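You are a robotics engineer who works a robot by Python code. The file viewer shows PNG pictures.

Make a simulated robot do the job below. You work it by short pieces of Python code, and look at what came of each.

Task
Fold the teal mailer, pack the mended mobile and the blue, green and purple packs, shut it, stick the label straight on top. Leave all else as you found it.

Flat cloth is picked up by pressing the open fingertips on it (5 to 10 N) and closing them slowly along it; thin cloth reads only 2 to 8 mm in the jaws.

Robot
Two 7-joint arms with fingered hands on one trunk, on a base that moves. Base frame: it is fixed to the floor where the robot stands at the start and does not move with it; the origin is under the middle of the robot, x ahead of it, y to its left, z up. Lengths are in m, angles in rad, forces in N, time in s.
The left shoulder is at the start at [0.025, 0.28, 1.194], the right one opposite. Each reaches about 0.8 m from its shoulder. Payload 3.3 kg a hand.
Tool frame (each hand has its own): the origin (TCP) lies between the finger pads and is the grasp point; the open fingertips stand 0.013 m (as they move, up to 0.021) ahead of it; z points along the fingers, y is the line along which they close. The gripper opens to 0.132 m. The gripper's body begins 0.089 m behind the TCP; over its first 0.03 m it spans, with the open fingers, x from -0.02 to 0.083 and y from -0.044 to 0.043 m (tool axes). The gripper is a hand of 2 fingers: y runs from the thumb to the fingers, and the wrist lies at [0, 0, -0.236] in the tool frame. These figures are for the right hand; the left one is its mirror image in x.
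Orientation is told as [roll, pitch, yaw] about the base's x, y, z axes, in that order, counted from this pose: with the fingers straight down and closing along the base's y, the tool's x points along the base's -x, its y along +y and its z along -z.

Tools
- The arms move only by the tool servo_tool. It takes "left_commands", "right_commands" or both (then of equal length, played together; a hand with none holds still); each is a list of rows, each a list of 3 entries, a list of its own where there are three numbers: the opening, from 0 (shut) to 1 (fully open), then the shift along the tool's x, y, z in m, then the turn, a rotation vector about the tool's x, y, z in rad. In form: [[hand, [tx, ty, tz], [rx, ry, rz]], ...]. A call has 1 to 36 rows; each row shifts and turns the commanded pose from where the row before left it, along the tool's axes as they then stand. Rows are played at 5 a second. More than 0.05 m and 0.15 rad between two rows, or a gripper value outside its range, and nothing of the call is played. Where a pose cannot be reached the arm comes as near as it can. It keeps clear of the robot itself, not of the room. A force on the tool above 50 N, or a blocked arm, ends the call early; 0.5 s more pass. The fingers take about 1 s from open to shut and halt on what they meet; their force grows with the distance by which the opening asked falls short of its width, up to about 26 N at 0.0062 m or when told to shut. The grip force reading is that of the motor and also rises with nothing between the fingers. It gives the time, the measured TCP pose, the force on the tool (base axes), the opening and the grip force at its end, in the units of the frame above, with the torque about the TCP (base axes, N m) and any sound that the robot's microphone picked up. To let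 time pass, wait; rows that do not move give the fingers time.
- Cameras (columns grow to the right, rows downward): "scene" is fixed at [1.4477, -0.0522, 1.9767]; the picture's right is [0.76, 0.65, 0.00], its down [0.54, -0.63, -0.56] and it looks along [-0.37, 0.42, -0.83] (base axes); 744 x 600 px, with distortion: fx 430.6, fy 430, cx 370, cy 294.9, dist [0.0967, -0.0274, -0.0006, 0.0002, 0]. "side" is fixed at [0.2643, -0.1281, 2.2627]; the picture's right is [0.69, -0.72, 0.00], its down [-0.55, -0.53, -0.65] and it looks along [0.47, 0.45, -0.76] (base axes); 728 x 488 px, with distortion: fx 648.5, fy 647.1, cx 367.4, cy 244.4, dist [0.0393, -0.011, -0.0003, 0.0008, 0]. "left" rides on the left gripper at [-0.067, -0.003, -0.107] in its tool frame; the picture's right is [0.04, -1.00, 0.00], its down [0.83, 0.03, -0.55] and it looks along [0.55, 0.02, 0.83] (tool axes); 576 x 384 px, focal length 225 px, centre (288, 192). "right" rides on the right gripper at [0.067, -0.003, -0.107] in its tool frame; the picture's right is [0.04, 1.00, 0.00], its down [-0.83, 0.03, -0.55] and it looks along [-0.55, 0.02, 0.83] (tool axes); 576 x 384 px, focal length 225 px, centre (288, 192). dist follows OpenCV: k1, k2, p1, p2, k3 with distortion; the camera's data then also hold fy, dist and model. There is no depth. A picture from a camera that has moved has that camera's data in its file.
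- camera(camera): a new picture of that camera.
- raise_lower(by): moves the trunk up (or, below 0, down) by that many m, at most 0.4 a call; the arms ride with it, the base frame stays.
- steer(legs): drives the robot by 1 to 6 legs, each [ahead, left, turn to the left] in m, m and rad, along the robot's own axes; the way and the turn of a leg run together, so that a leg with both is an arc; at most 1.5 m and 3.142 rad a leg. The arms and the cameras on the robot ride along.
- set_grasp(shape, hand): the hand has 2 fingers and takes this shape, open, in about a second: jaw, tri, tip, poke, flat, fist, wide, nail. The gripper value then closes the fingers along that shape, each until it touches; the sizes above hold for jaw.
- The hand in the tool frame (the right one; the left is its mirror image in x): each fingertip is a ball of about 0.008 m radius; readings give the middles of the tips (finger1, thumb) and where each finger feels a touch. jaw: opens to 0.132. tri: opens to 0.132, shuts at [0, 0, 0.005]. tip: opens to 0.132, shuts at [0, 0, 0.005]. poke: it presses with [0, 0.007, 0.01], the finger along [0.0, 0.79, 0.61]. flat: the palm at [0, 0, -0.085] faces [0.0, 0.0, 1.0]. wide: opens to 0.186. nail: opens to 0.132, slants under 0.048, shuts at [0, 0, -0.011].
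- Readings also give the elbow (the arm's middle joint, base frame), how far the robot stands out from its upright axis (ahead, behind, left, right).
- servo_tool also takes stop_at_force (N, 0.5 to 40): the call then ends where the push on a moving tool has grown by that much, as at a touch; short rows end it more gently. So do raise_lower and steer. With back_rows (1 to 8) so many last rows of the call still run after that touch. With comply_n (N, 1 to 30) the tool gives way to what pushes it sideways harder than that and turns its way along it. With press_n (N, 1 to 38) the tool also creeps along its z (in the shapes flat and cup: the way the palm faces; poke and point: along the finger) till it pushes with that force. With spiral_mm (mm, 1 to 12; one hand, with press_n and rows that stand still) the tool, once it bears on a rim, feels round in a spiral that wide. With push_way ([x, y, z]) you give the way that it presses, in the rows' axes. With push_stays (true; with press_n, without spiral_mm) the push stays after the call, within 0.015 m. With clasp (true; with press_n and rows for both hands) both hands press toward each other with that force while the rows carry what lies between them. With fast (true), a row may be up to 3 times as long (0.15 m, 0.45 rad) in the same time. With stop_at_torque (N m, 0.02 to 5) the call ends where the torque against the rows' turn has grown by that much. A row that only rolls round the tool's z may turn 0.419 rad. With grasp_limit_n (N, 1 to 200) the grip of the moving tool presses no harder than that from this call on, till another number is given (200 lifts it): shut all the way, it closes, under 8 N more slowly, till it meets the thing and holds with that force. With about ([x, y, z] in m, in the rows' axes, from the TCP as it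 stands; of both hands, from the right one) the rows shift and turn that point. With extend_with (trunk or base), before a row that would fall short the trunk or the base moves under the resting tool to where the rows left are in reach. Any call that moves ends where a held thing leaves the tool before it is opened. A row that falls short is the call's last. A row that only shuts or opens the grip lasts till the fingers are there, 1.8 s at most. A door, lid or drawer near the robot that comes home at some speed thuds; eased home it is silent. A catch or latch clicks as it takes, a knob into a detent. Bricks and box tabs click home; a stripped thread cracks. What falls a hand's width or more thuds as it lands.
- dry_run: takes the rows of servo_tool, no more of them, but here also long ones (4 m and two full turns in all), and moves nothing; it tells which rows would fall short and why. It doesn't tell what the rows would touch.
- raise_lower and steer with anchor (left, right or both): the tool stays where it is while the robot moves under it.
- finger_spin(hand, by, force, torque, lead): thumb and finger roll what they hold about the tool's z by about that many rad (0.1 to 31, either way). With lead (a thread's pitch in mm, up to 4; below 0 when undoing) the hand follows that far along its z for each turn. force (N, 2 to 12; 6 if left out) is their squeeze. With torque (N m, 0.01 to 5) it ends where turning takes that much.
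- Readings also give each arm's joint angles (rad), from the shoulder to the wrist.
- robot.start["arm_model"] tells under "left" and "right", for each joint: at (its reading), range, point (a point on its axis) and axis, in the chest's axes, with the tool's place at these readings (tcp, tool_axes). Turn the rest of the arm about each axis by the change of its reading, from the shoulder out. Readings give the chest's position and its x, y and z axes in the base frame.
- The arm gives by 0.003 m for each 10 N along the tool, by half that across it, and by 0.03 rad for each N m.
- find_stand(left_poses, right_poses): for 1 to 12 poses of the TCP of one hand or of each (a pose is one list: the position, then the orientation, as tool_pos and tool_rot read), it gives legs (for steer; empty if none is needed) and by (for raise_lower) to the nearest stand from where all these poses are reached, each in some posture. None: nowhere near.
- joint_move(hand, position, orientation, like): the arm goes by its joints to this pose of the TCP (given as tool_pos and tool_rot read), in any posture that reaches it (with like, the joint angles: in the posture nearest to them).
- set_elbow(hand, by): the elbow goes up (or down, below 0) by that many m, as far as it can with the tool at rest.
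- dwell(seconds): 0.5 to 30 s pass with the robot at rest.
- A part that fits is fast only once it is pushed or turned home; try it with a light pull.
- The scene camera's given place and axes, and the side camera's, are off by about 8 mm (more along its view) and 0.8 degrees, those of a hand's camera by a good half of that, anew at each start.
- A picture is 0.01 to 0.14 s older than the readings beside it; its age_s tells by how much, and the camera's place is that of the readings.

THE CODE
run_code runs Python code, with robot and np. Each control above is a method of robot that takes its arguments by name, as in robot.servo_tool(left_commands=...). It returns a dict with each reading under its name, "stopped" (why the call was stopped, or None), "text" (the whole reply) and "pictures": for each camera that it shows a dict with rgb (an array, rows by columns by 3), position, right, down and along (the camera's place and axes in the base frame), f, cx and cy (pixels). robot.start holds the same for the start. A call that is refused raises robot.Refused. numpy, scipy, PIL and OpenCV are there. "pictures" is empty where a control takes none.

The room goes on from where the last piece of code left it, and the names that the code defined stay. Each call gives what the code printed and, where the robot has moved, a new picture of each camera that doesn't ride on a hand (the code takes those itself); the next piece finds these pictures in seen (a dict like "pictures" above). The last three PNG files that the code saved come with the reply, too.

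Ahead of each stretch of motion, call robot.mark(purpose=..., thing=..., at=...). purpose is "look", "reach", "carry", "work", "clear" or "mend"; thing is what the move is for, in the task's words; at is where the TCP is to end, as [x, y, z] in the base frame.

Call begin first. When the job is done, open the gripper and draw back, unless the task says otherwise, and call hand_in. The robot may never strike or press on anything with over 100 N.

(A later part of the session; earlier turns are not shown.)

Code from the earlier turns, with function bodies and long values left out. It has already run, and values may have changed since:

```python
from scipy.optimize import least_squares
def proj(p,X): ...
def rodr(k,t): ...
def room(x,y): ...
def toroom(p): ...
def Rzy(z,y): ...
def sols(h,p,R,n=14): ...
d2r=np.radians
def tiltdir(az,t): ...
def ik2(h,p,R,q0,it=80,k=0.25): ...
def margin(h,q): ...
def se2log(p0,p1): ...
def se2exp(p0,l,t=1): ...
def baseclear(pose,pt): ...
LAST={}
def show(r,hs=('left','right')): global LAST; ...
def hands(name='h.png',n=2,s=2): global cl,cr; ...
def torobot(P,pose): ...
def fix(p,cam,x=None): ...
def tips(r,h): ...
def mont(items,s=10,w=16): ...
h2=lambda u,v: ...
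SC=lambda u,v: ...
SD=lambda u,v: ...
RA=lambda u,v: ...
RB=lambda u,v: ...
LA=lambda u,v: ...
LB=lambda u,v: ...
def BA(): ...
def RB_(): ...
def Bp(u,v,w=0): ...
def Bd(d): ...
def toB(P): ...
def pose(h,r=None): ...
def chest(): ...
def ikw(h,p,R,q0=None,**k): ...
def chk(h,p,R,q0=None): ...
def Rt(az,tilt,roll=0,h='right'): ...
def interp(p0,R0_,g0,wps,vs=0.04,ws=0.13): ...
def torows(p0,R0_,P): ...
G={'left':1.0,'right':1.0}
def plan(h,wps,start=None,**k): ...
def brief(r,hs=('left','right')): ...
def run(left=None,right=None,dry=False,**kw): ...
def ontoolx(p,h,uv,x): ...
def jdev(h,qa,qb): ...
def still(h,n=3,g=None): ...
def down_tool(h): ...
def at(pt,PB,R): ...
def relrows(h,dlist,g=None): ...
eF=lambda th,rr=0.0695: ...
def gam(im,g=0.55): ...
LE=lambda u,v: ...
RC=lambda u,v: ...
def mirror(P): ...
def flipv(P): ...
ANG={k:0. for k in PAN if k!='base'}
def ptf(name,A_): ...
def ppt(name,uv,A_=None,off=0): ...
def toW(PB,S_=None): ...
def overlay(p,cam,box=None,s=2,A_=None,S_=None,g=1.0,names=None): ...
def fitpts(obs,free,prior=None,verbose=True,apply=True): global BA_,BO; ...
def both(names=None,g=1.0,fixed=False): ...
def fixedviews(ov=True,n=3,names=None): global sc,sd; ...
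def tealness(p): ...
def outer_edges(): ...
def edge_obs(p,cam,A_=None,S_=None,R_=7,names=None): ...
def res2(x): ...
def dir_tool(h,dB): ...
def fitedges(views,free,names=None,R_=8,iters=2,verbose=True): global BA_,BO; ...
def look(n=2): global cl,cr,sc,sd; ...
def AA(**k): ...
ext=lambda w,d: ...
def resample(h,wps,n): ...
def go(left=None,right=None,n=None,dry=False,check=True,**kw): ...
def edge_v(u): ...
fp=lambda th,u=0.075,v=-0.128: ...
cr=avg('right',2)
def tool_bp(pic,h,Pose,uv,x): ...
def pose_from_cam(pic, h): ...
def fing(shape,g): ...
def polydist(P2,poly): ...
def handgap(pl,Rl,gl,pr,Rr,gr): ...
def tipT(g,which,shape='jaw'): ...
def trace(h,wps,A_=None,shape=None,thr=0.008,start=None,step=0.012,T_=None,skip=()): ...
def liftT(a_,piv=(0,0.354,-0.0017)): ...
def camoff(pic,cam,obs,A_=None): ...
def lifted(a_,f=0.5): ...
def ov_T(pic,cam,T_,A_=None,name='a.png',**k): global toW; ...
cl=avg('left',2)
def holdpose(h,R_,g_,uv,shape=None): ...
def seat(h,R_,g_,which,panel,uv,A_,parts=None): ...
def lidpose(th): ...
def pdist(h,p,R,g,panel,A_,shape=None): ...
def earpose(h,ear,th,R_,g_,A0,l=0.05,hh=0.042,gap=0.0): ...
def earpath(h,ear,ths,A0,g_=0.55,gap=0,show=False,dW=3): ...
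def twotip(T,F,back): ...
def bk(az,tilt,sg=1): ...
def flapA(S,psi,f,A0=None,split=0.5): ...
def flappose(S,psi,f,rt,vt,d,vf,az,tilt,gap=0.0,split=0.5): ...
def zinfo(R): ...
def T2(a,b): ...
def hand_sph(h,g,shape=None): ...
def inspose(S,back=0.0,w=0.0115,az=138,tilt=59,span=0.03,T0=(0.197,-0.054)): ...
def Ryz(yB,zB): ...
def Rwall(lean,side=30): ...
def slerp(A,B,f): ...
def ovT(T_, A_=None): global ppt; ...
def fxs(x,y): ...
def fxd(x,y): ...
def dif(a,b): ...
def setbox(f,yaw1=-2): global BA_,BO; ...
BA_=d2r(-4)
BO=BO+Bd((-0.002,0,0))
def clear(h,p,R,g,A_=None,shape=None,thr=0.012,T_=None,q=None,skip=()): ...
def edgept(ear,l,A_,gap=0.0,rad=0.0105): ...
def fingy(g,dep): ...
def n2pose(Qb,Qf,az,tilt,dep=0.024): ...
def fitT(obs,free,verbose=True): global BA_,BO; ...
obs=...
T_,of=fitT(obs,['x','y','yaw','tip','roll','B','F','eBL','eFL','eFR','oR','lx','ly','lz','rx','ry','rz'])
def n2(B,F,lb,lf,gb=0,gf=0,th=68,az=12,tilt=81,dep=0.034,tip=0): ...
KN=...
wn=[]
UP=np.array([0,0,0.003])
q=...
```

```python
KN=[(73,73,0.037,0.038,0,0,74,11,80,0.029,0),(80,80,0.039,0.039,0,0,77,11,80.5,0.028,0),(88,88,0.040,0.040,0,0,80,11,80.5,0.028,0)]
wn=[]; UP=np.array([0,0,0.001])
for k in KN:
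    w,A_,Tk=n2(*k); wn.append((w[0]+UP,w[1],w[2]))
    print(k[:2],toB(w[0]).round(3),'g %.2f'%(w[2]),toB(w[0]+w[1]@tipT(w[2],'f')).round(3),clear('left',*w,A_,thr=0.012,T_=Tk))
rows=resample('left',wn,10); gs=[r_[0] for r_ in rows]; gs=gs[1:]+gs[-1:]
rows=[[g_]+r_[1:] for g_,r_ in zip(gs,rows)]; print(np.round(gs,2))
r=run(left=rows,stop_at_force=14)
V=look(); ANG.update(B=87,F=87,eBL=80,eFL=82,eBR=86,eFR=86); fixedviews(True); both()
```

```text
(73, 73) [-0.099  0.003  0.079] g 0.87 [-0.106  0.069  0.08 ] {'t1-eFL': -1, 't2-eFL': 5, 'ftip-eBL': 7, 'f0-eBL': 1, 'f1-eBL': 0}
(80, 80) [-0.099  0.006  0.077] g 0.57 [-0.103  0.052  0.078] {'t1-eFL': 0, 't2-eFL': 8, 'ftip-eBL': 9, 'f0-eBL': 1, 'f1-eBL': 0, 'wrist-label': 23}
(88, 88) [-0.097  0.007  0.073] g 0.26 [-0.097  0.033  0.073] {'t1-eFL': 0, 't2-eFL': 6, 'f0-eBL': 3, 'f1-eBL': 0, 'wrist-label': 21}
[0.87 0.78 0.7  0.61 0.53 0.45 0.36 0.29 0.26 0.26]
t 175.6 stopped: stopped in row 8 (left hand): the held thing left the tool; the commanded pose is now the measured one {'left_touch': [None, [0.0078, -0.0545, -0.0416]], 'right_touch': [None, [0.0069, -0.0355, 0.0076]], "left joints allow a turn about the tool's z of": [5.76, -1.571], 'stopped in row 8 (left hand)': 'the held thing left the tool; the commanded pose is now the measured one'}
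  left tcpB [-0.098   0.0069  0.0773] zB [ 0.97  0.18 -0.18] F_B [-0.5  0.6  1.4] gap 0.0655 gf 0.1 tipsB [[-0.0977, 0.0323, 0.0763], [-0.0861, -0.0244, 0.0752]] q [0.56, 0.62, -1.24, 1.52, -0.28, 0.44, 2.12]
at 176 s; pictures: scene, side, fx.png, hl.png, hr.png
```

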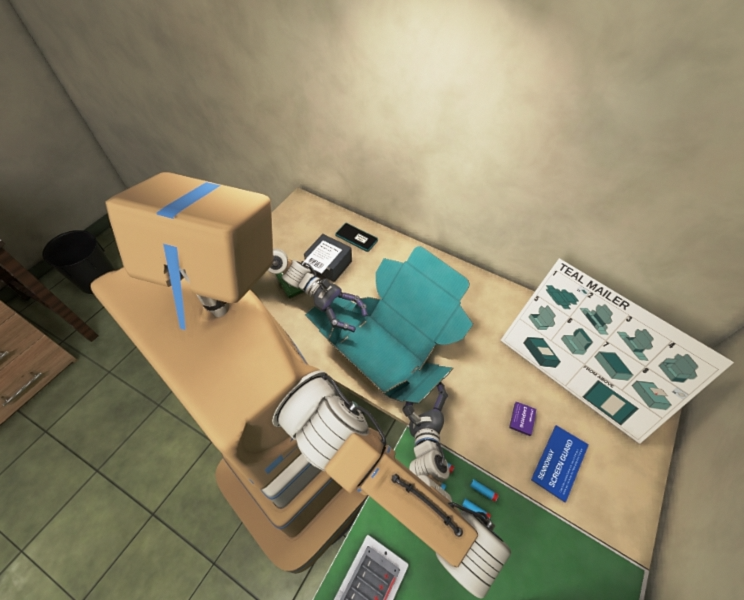

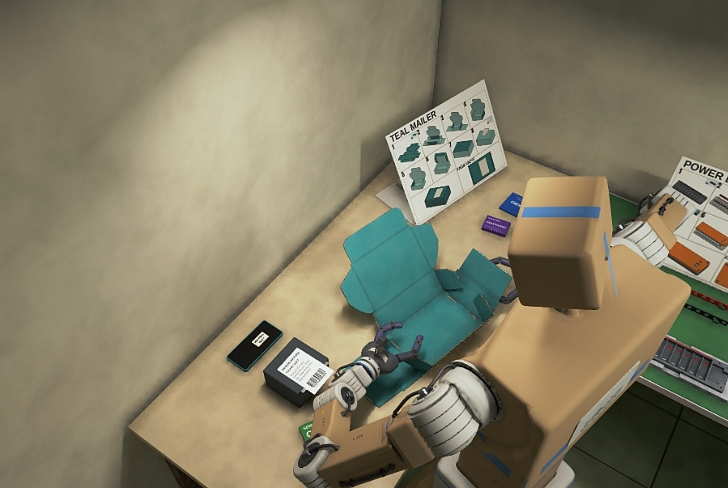

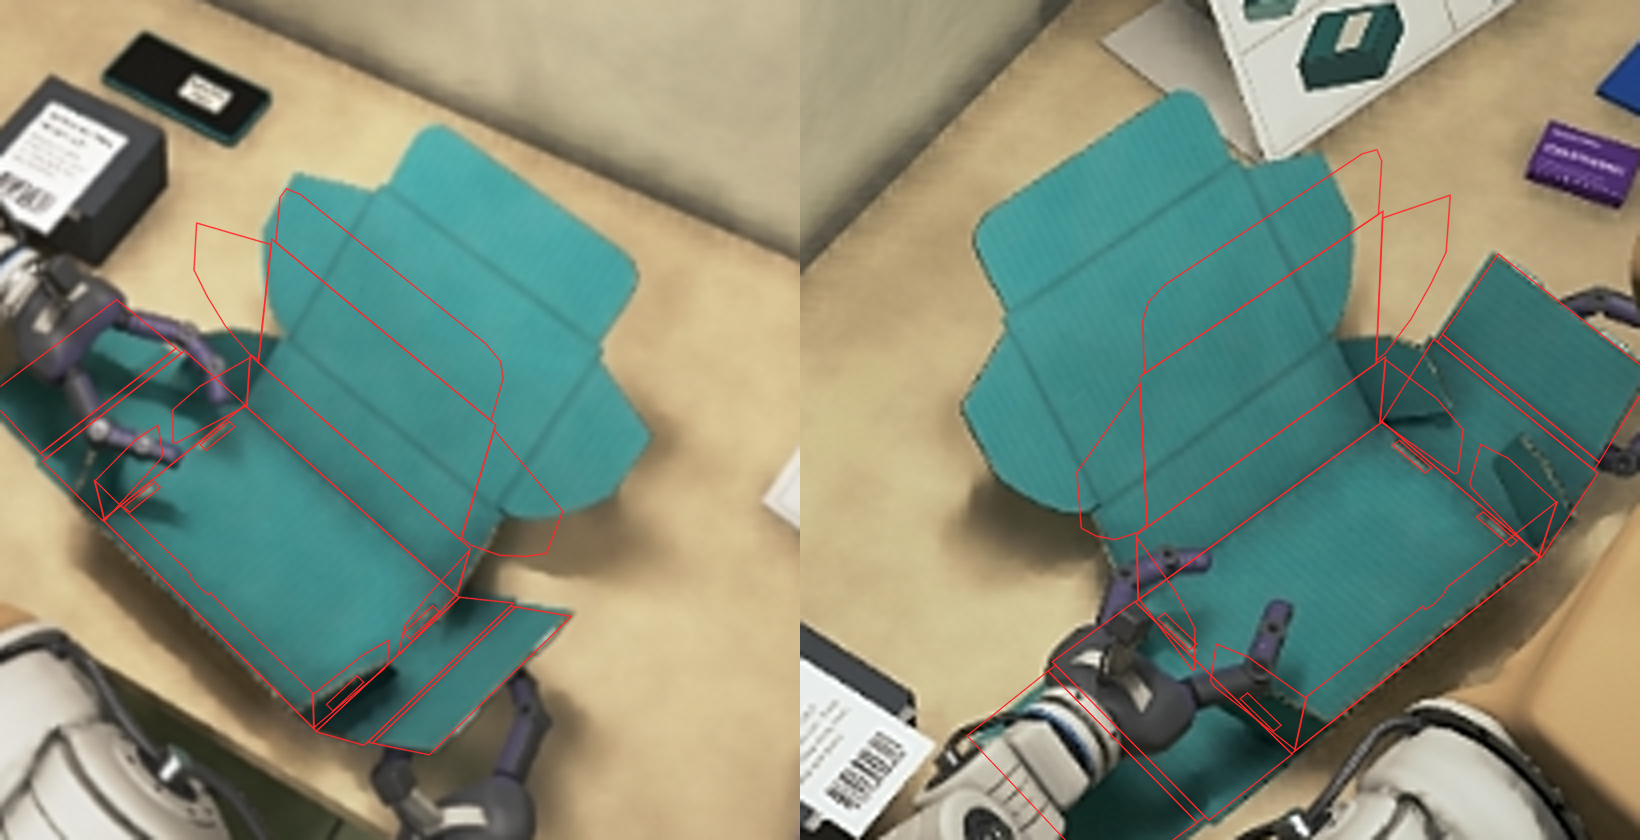

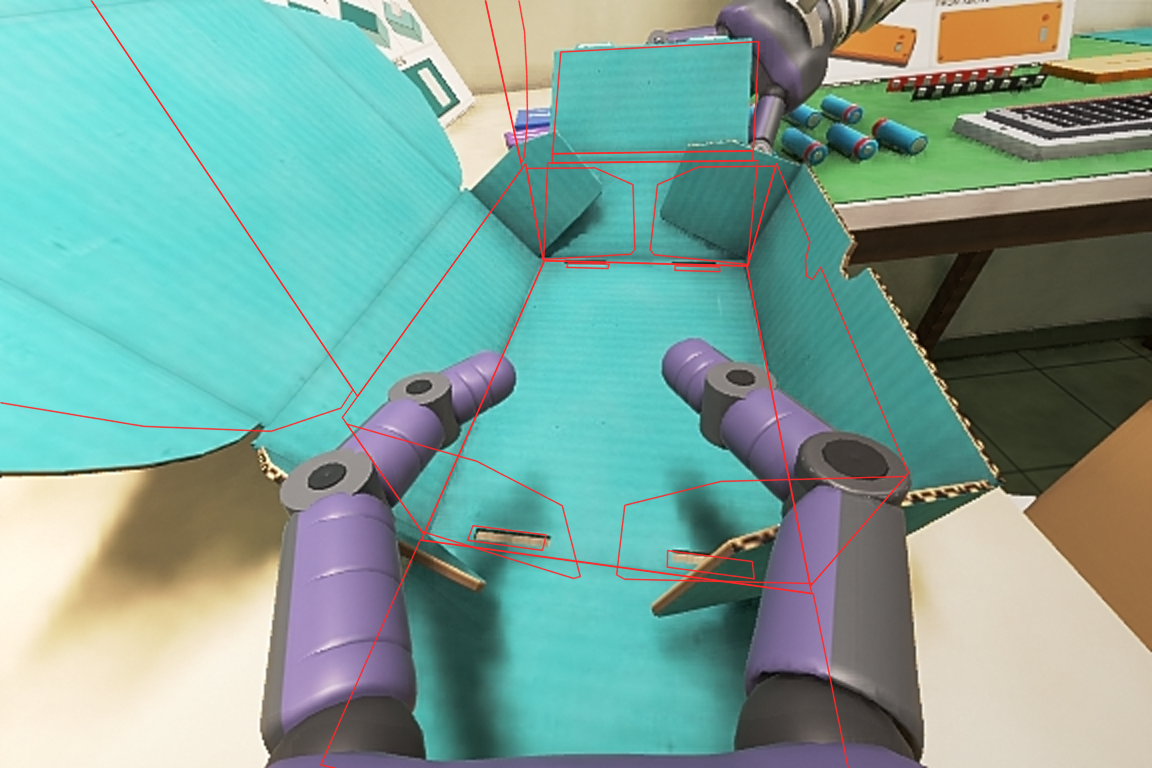

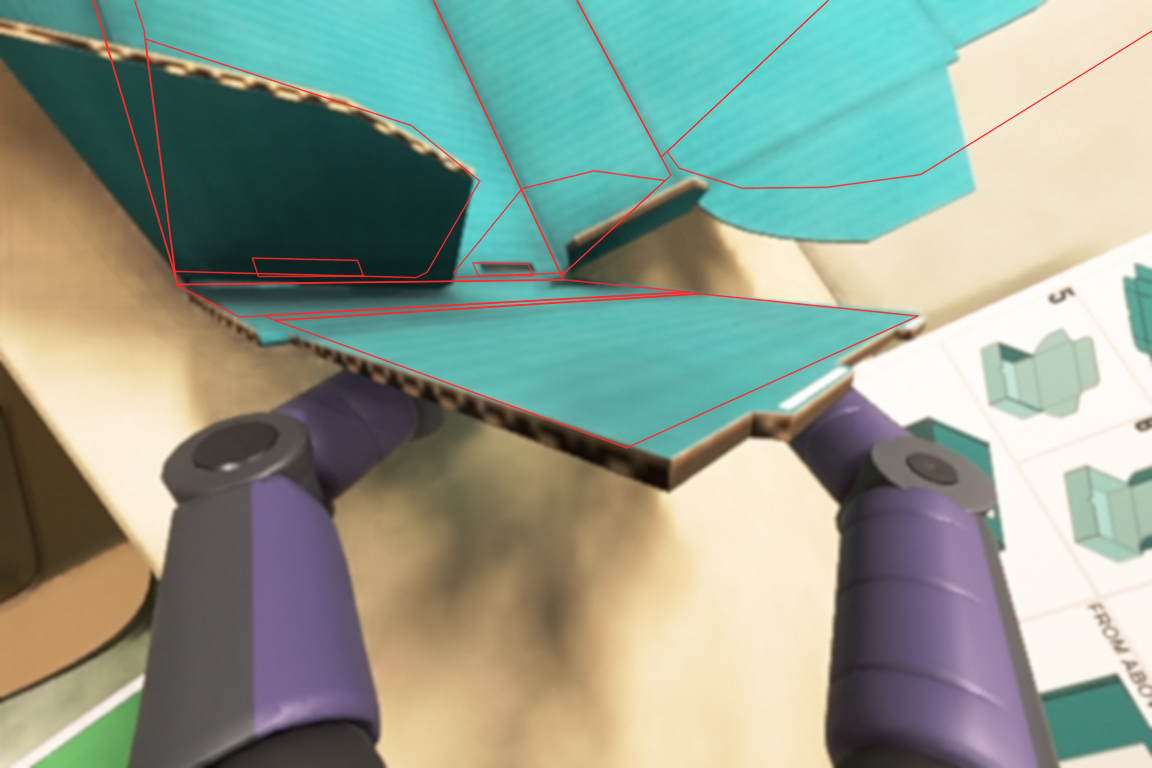

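```python
ANG.update(B=52,F=69,eBL=62,eFL=68,eBR=74,eFR=75,oR=53)
obs=[(cl,'left','base',(0.1145,0.074),h2(544,258)),(cl,'left','base',(0.1145,-0.074),h2(747,262)),(cl,'left','F',(-0.112,-0.1435),h2(997,482)),(cl,'left','F',(0.112,-0.1435),h2(805,164)),
(cl,'left','eBL',(-0.181,0.080),h2(484,584)),(cl,'left','eBL',(-0.112,0.142),h2(256,446)),(cl,'left','eFL',(-0.181,-0.080),h2(653,609)),(cl,'left','eFL',(-0.181,-0.126),h2(731,541)),
(cl,'left','eBR',(0.181,0.080),h2(601,188)),(cl,'left','eFR',(0.181,-0.080),h2(661,212)),(cl,'left','iR',(0.2615,0.068),h2(555,50)),(cl,'left','base',(-0.109,0.054),h2(472,534)),(cl,'left','base',(-0.109,0.025),h2(549,540)),
(cr,'right','base',(0.1145,-0.074),h2(180,291)),(cr,'right','eFR',(0.181,-0.126),h2(472,178)),(cr,'right','iR',(0.2615,-0.068),h2(669,457)),(cr,'right','wR',(0.166,0.261),h2(975,189)),
(sc,'scene','wL',(-0.166,0.261),fxs(296,173)),(sc,'scene','wR',(0.166,0.261),fxs(652,436)),(sd,'side','wL',(-0.166,0.261),fxd(961,407)),(sd,'side','wR',(0.166,0.261),fxd(1323,154)),(sd,'side','F',(-0.112,-0.1435),fxd(1324,720))]
T_,of=fitT(obs,['x','y','yaw','tip','roll','B','F','eBL','eFL','oR','lx','ly','lz','rx','ry','rz'])
def touchB(h,i): p,R=pose(h); return toB(p+R@np.array(LAST[h+'_touch'][i]))
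tb=touchB('left',1); Rp,tp=ptf('eFL',ANG); L=(T_[0].T@(tb-T_[1])-tp)@Rp; print('thumb touch',tb.round(4),'on ear l,h,n',(-L[0]-0.112).round(4),(-L[1]-0.074).round(4),L[2].round(4))
print(LAST['left_fingertips'],G)
```

```text
{'x': -1.62, 'y': -0.6, 'yaw': 1.1, 'tip': 0.03, 'roll': -0.03, 'B': 51.1, 'F': 72.0, 'eBL': 62.7, 'eFL': 68.0, 'oR': 53.2, 'lx': -0.88, 'ly': -0.03, 'lz': -2.66, 'rx': -2.62, 'ry': 0.98, 'rz': -0.61} res [1.6 1.2 2.  0.5 0.9 1.7 0.6 1.8 1.9 2.1 1.4 1.8 1.8 1.6 2.2 0.1 2.  0.7 1.2 0.8 1.6 3. ] [1.0848 0.4075 0.821 ] -4.55
thumb touch [-0.1292 -0.0511  0.0757] on ear l,h,n 0.0483 0.0648 0.001
[[0.0007, 0.0249, 0.0051], [0.0002, -0.033, 0.0062]] {'left': 0.25660635200451604, 'right': 0.41583743786311017}
at 176 s; pictures: none, as the robot has not moved
```

```python
def n2(B,F,lb,lf,gb=0,gf=0,th=68,az=12,tilt=81,dep=0.034,tip=0):
    A_=AA(B=B,F=F,eBL=th,eFL=th+2)
    return n2pose(edgept('eBL',lb,A_,gb,0.0098),edgept('eFL',lf,A_,gf,0.0098),az,tilt,dep),A_
KN=[(51,71,0.031,0.06,0.012,0.018,64,10,74,0.032),(51,71,0.031,0.06,0.001,0.012,64,10,74,0.033),(60,71,0.031,0.052,-0.001,0.008,68,10,76,0.031),(70,71,0.031,0.04,-0.002,0.004,72,11,78,0.029),(78,71,0.031,0.030,-0.002,0.000,75,11,80,0.028)]
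wn=[]
for k in KN:
    w,A_=n2(*k); wn.append(w)
    print(k[:2],toB(w[0]).round(3),'g %.2f'%(w[2]),toB(w[0]+w[1]@tipT(w[2],'f')).round(3),toB(w[0]+w[1]@tipT(w[2],'t')).round(3),clear('left',*w,A_,thr=0.012))
p0,R0_=pose('left'); G['left']=0.31
pre=[(p0+Bd((0,-0.002,0.016)),R0_,0.35),(Bp(-0.101,0.022,0.102),slerp(R0_,wn[0][1],0.6),0.85),(wn[0][0]+[0,0,0.008],wn[0][1],1)]
trace('left',pre[1:]+wn[:1],start=pre[0],thr=0.01)
robot.mark(purpose='mend',thing='teal mailer: take the left ears again',at=wn[0][0].tolist())
r=go(left=pre+wn[:1],n=8)
robot.mark(purpose='work',thing='teal mailer: bring front and back walls upright by their ears',at=wn[-1][0].tolist())
r=go(left=wn[1:],n=10)
V=look(); ANG.update(B=78,F=71,eBL=74); fixedviews(True); both()
for i in(0,1):
    if r.get('left_touch') and r['left_touch'][i]: print(i,touchB('left',i).round(4))
```

```text
(51, 71) [-0.107  0.039  0.084] g 1.00 [-0.116  0.113  0.082] [-0.089 -0.033  0.083] {'f0-eBL': 12, 'f1-eBL': 11, 'ftip-wL': 10, 'wrist-label': 25}
(51, 71) [-0.106  0.033  0.077] g 1.00 [-0.114  0.107  0.073] [-0.087 -0.04   0.077] {'t1-eFL': 9, 't2-eFL': 9, 'ftip-eBL': 3, 'f0-eBL': 1, 'f1-eBL': 1, 'ftip-wL': 9, 'wrist-label': 22}
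(60, 71) [-0.102  0.019  0.078] g 1.00 [-0.111  0.093  0.075] [-0.084 -0.053  0.079] {'ftip-B': 12, 't1-eFL': 5, 't2-eFL': 7, 'ftip-eBL': 3, 'f0-eBL': -1, 'f1-eBL': -1, 'ftip-wL': 10}
(70, 71) [-0.099  0.005  0.078] g 1.00 [-0.109  0.079  0.076] [-0.08  -0.067  0.078] {'t1-eFL': 3, 't2-eFL': 5, 'ftip-eBL': 2, 'f0-eBL': -2, 'f1-eBL': -1, 'ftip-wL': 11}
(78, 71) [-0.097 -0.004  0.075] g 0.97 [-0.106  0.067  0.075] [-0.079 -0.074  0.074] {'t1-eFL': -1, 't2-eFL': 4, 'ftip-eBL': 4, 'f0-eBL': -2, 'f1-eBL': -1}
left n 5 margin 0.77 err 0.0 {'ftip-wL': (10, 4), 'wrist-label': (25, 4)}
t 177.8 stopped: None {"left joints allow a turn about the tool's z of": [5.76, -1.396]}
  left tcpB [-0.1076  0.0375  0.0847] zB [ 0.95  0.17 -0.27] F_B [-0.3 -0.3 -0.1] gap 0.1307 gf 0.0 tipsB [[-0.1154, 0.1108, 0.0824], [-0.0897, -0.0342, 0.0839]] q [0.65, 0.64, -1.22, 1.53, -0.39, 0.35, 2.21]
t 180.2 stopped: None {'left_touch': [[0.007, 0.0503, -0.0091], [0.0078, -0.0524, -0.0441]], 'right_touch': [None, [0.0072, -0.0363, 0.007]], "left joints allow a turn about the tool's z of": [5.76, -1.396]}
  left tcpB [-0.0972 -0.003   0.0773] zB [ 0.97  0.19 -0.18] F_B [-0.7  1.3  5.2] gap 0.1146 gf 6.1 tipsB [[-0.095, 0.0427, 0.0755], [-0.077, -0.0538, 0.0745]] q [0.49, 0.65, -1.2, 1.58, -0.27, 0.39, 2.11]
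0 [-0.1168  0.0445  0.0725]
1 [-0.1312 -0.063   0.0768]
at 181 s; pictures: scene, side, fx.png, hl.png, hr.png
```

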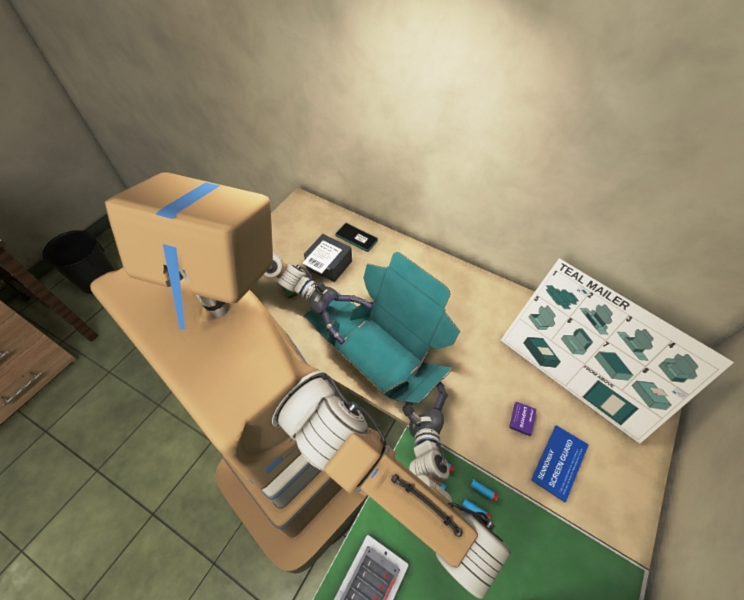

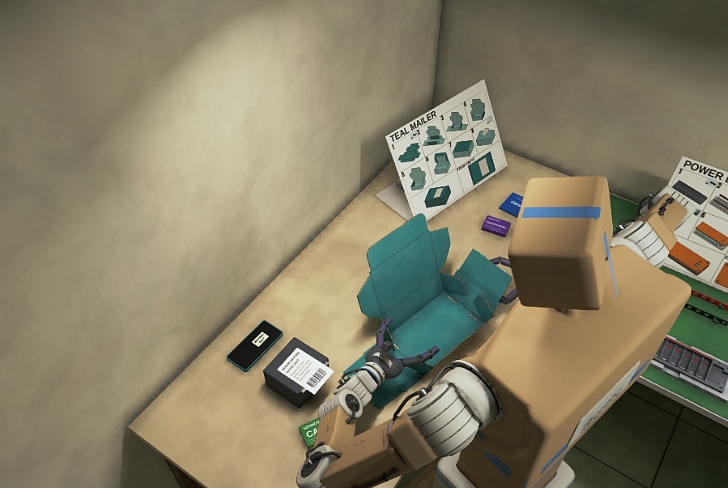

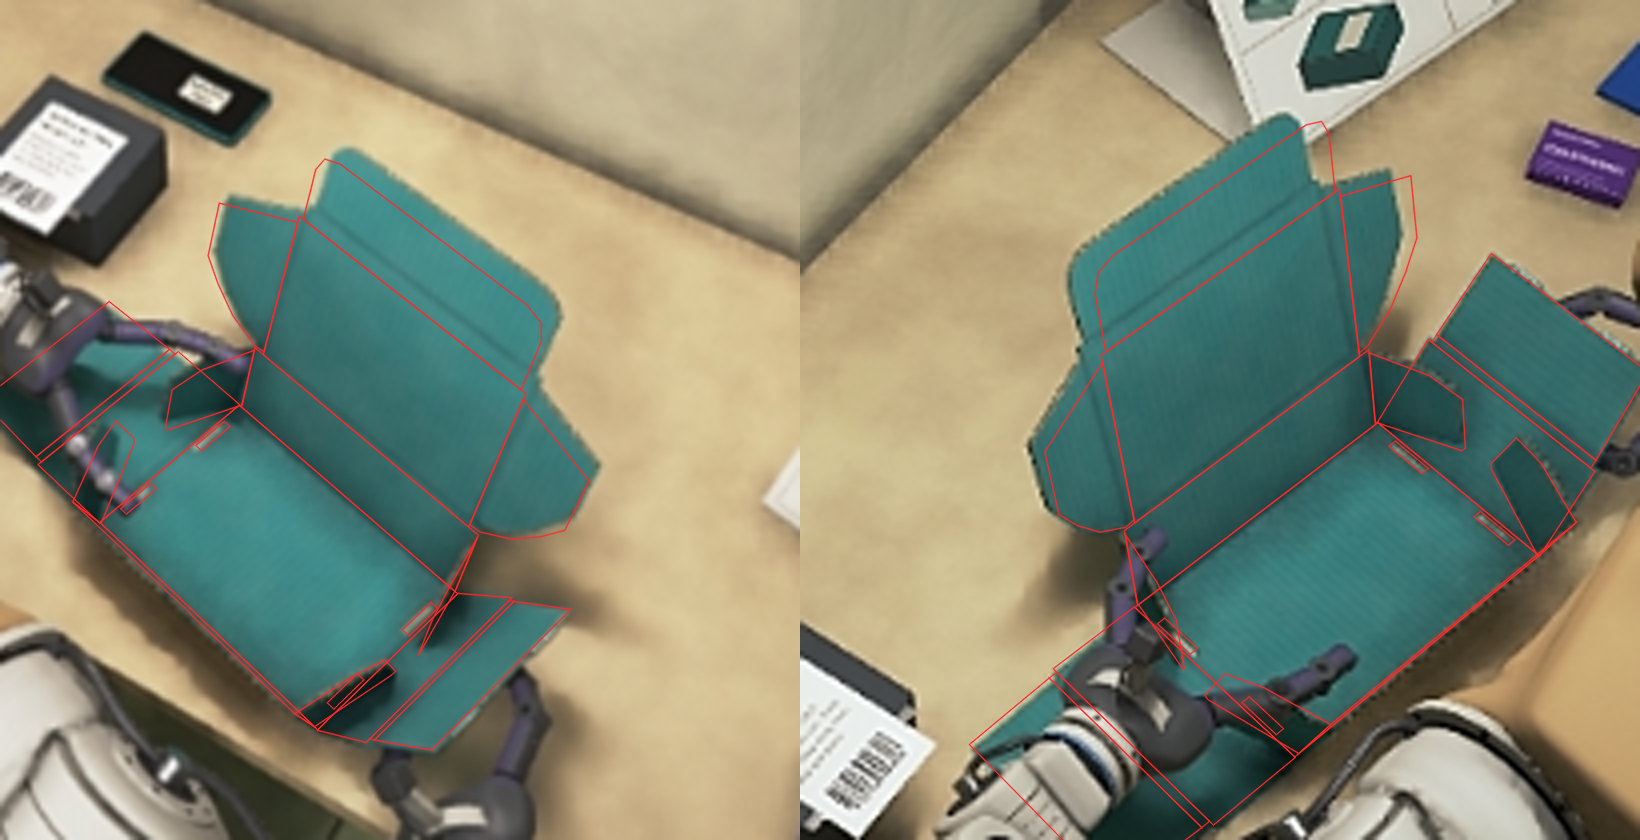

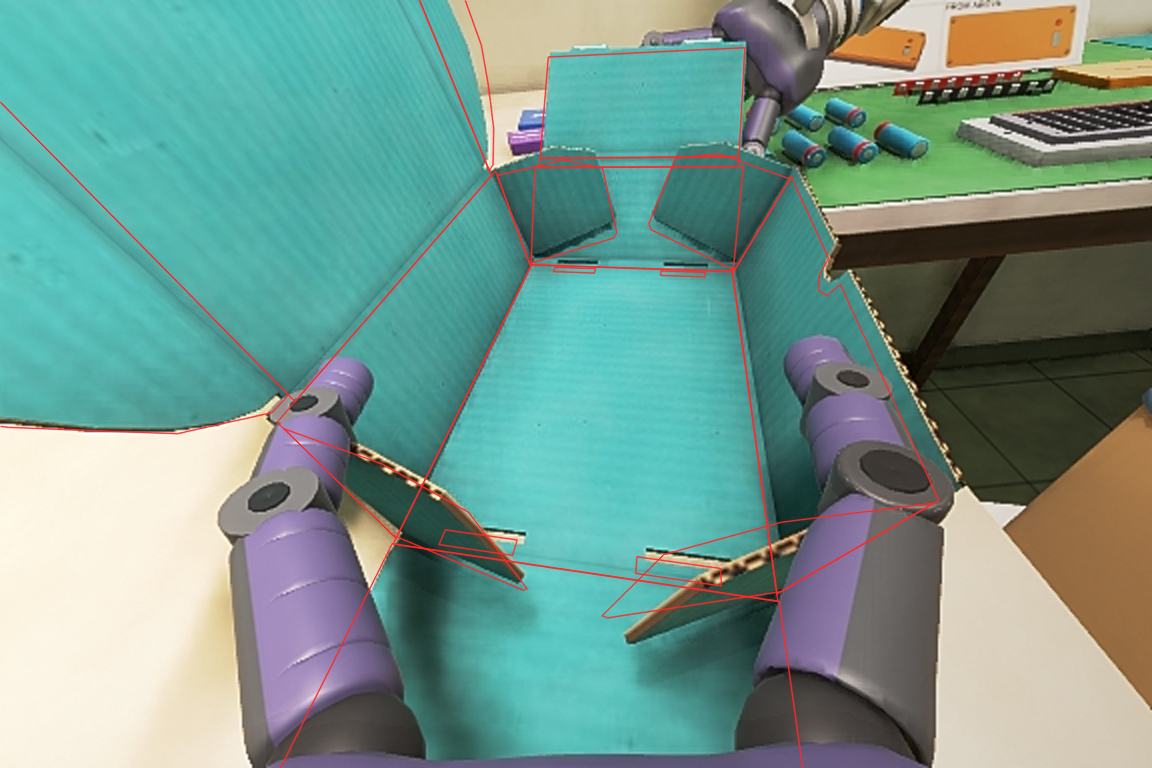

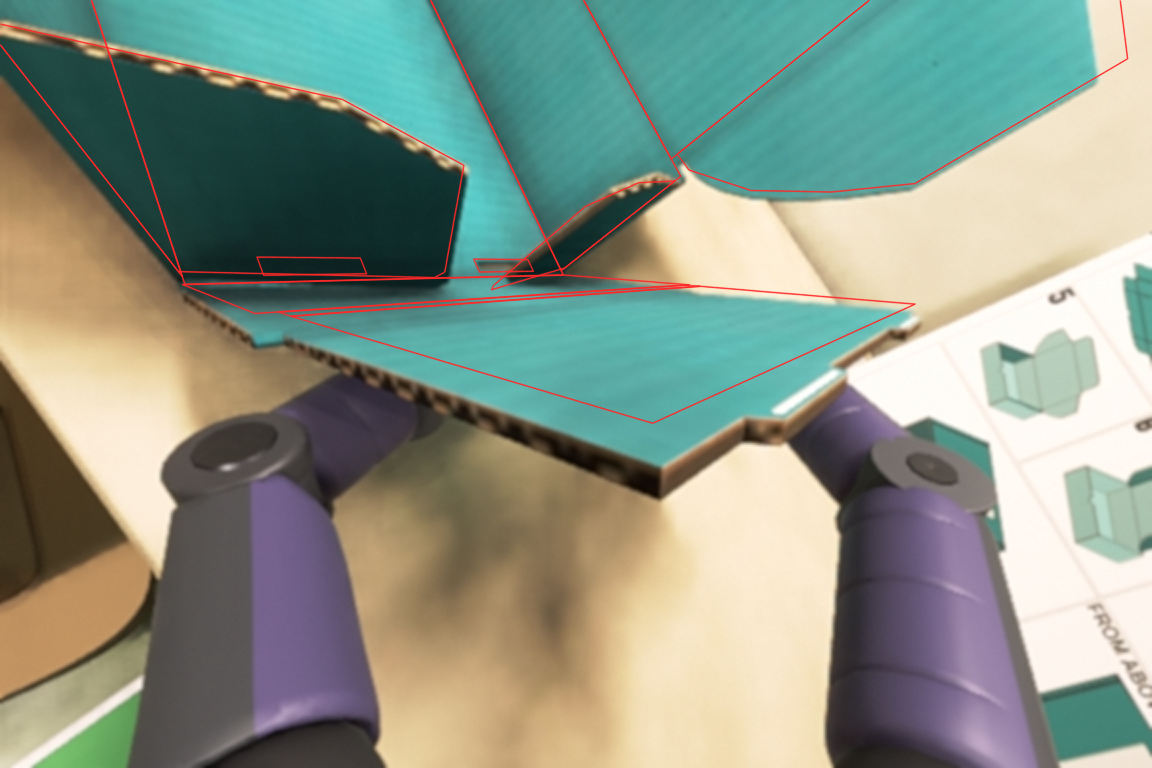

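```python
r=robot.dwell(seconds=0.5); brief(r,['left']); print(r['left_fingertips'])
V=look(); ANG.update(B=75,F=68,eBL=73,eFL=58)
obs=[(cl,'left','base',(0.1145,0.074),h2(533,260)),(cl,'left','base',(0.1145,-0.074),h2(735,263)),(cl,'left','F',(0.112,-0.1435),h2(798,167)),(cl,'left','F',(-0.011,-0.1435),h2(851,272)),
(cl,'left','eBL',(-0.181,0.080),h2(523,577)),(cl,'left','eBL',(-0.181,0.126),h2(443,494)),(cl,'left','eFL',(-0.181,-0.080),h2(626,636)),(cl,'left','eFL',(-0.181,-0.126),h2(700,578)),
(cl,'left','iR',(0.2615,0.068),h2(548,52)),(cl,'left','base',(-0.109,0.025),h2(525,536)),(cl,'left','base',(-0.109,-0.025),h2(646,554)),(cl,'left','B',(0.112,0.145),h2(494,168)),
(cr,'right','base',(0.1145,-0.074),h2(184,292)),(cr,'right','eFR',(0.181,-0.126),h2(466,172)),(cr,'right','iR',(0.2615,-0.068),h2(661,466)),(cr,'right','wR',(0.166,0.261),h2(1097,83)),
(sc,'scene','wL',(-0.166,0.261),fxs(229,195)),(sc,'scene','wR',(0.166,0.261),fxs(601,464)),(sd,'side','wL',(-0.166,0.261),fxd(1028,446)),(sd,'side','wR',(0.166,0.261),fxd(1391,170))]
T_,of=fitT(obs,['x','y','yaw','B','F','eBL','eFL','oR','lx','ly','lz','rx','ry','rz'])
for i,e_ in((0,'eBL'),(1,'eFL')):
    tb=touchB('left',i); Rp,tp=ptf(e_,ANG); L=(tb-tp)@Rp; print(e_,tb.round(4),'l,h,n',(-L[0]-0.112).round(4),(abs(L[1])-0.074).round(4),L[2].round(4))
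both()
```

```text
t 181.8 stopped: None {'left_mean force': [-0.76, -0.08, 4.45], 'left_touch': [[0.006, 0.0667, -0.0156], None], 'right_mean force': [0.33, -0.19, -0.08], 'right_touch': [None, [0.0081, -0.0359, 0.0058]]}
  left tcpB [-0.0969 -0.0033  0.0772] zB [ 0.97  0.19 -0.17] F_B [-0.1  0.3  4.8] gap 0.1267 gf 0.8 tipsB [[-0.1045, 0.0675, 0.0772], [-0.0786, -0.0729, 0.0749]] q [0.49, 0.64, -1.21, 1.58, -0.26, 0.39, 2.1]
[[0.0004, 0.0709, 0.0061], [0.0, -0.0718, 0.0048]]
{'x': -1.05, 'y': -1.79, 'yaw': 0.44, 'B': 73.1, 'F': 70.9, 'eBL': 70.9, 'eFL': 60.0, 'oR': 52.6, 'lx': -3.91, 'ly': 0.78, 'lz': -3.71, 'rx': -2.27, 'ry': -0.49, 'rz': 0.18} res [0.9 0.4 1.8 1.6 0.8 2.3 0.3 0.3 1.1 2.3 1.1 2.6 0.9 1.3 0.3 2.6 0.4 2.  1.2 0.7] [1.0838 0.4057 0.821 ] -4.11
eBL [-0.1242  0.062   0.0753] l,h,n 0.0356 0.0686 -0.0006
Traceback (most recent call last):
  File "code115", line 10, in <module>
    tb=touchB('left',i); Rp,tp=ptf(e_,ANG); L=(tb-tp)@Rp; print(e_,tb.round(4),'l,h,n',(-L[0]-0.112).round(4),(abs(L[1])-0.074).round(4),L[2].round(4))
  File "code113", line 8, in touchB
    def touchB(h,i): p,R=pose(h); return toB(p+R@np.array(LAST[h+'_touch'][i]))
                                               ~^~~~~~~~~~~~~~~~~~~~~~~~~~~~~~
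ValueError: matmul: Input operand 1 does not have enough dimensions (has 0, gufunc core with signature (n?,k),(k,m?)->(n?,m?) requires 1)
at 182 s; pictures: scene, side
```

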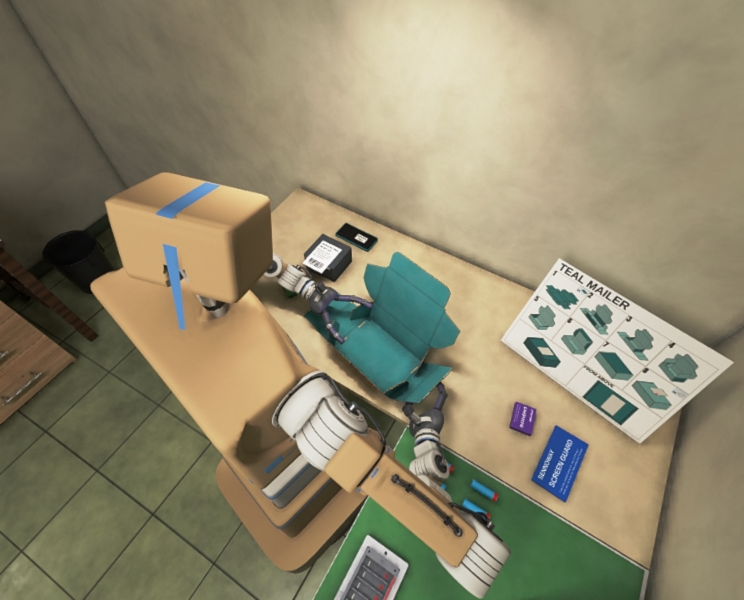

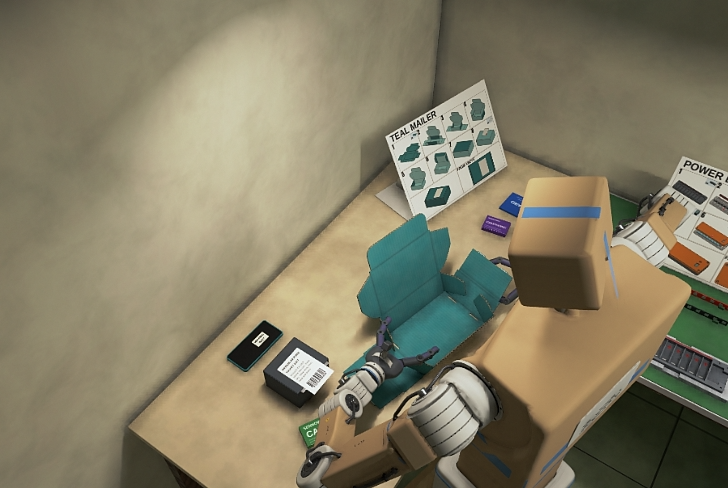

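```python
def relg(h,lst):
    R=pose(h)[1]; rows=[]; prev=np.zeros(3)
    for g_,d in lst:
        d=np.array(d,float); rows.append([g_,(R.T@Bd(d-prev)).tolist(),[0,0,0]]); prev=d
    return rows
G['left']=0.96
rows=relg('left',[(0.90,(0.001,0.0010,-0.0018)),(0.83,(0.002,0.0022,-0.0026)),(0.76,(0.003,0.0034,-0.0032)),(0.68,(0.004,0.0046,-0.0038)),(0.61,(0.005,0.0057,-0.0043)),(0.61,(0.005,0.0057,-0.0043))])
r=run(left=rows); print(r['left_fingertips'])
V=look(); ANG.update(B=82,F=80,eBL=76,eFL=70); both()
for i in(0,1):
    if r.get('left_touch') and r['left_touch'][i]: print(i,touchB('left',i).round(4))
```

```text
t 183.5 stopped: None {'left_touch': [[0.0067, 0.0643, -0.0281], [0.0082, -0.0594, -0.0495]], 'right_touch': [None, [0.0073, -0.0369, 0.0067]], "left joints allow a turn about the tool's z of": [5.76, -1.571]}
  left tcpB [-0.0909  0.0045  0.0739] zB [ 0.97  0.18 -0.18] F_B [-1.4 -0.3  8.8] gap 0.0887 gf 15.4 tipsB [[-0.0981, 0.0621, 0.0738], [-0.0777, -0.0465, 0.0727]] q [0.51, 0.62, -1.21, 1.54, -0.28, 0.4, 2.1]
[[0.0004, 0.0579, 0.0035], [-0.0003, -0.0525, 0.0038]]
0 [-0.1309  0.0625  0.0733]
1 [-0.1296 -0.063   0.0737]
at 183 s; pictures: scene, side, hl.png, hr.png
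```

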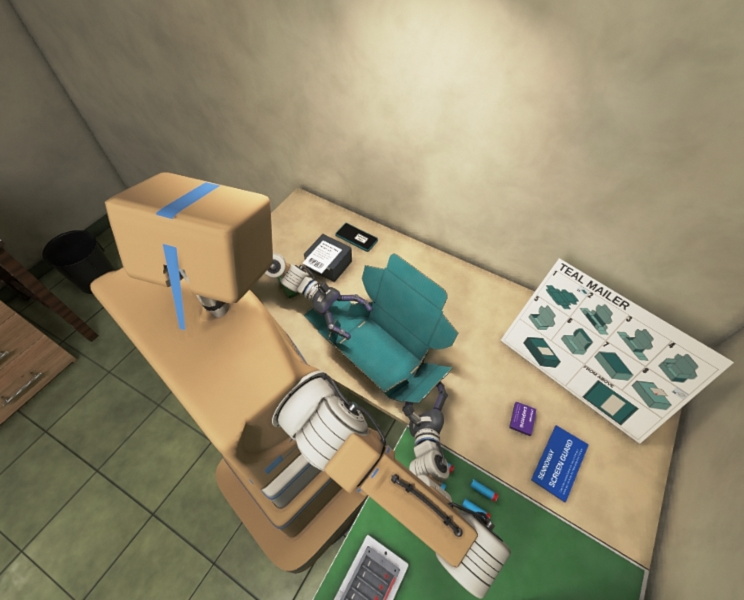

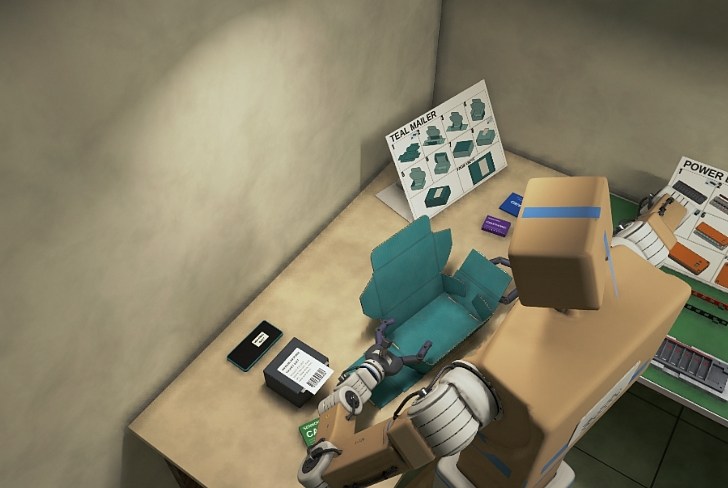

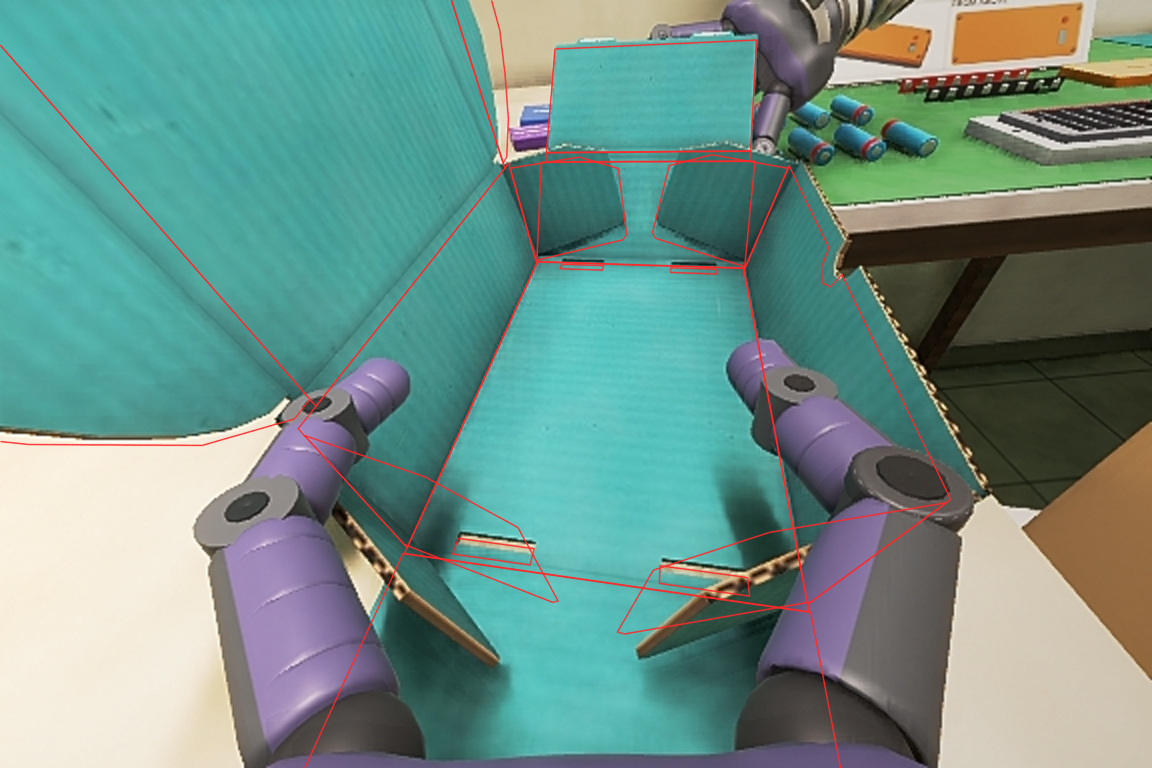

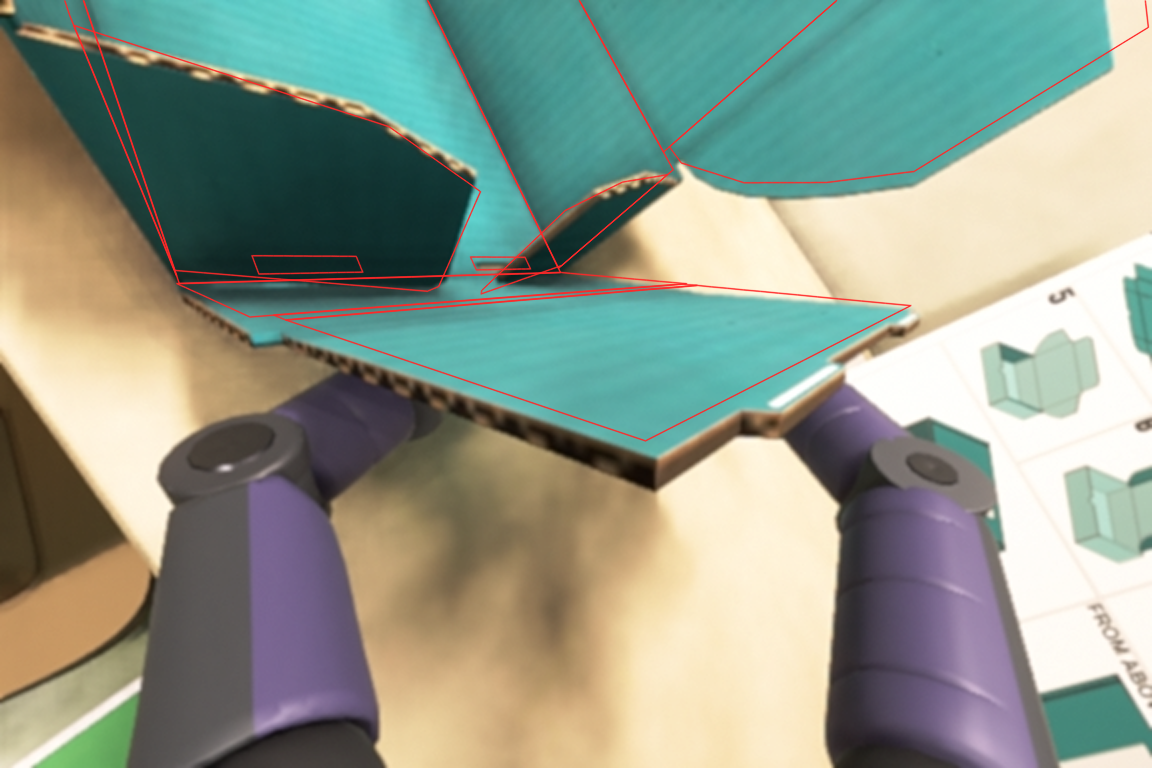

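```python
cl_a=cl
r=robot.dwell(seconds=1.0); brief(r,['left']); print(r['left_fingertips'])
V=look(); ANG.update(B=76,F=72,eBL=55,eFL=57); both()
for i in(0,1):
    if r.get('left_touch') and r['left_touch'][i]: print(i,touchB('left',i).round(4))
```

```text
t 184.5 stopped: None {'left_mean force': [-0.91, 0.39, 7.34], 'left_touch': [[0.0072, 0.0529, -0.0314], [0.0084, -0.0565, -0.0462]], 'right_mean force': [0.78, 0.16, -0.24], 'right_touch': [None, [0.0069, -0.0363, 0.0074]]}
  left tcpB [-0.091   0.0041  0.0737] zB [ 0.97  0.18 -0.18] F_B [-1.6  0.9  7.5] gap 0.0634 gf 2.3 tipsB [[-0.0929, 0.0415, 0.0734], [-0.0804, -0.037, 0.0721]] q [0.51, 0.62, -1.21, 1.54, -0.28, 0.4, 2.1]
[[-0.0001, 0.0371, 0.005], [0.0005, -0.0423, 0.0031]]
0 [-0.1323  0.0503  0.0728]
1 [-0.1269 -0.06    0.0729]
at 185 s; pictures: scene, side, hl.png, hr.png
```

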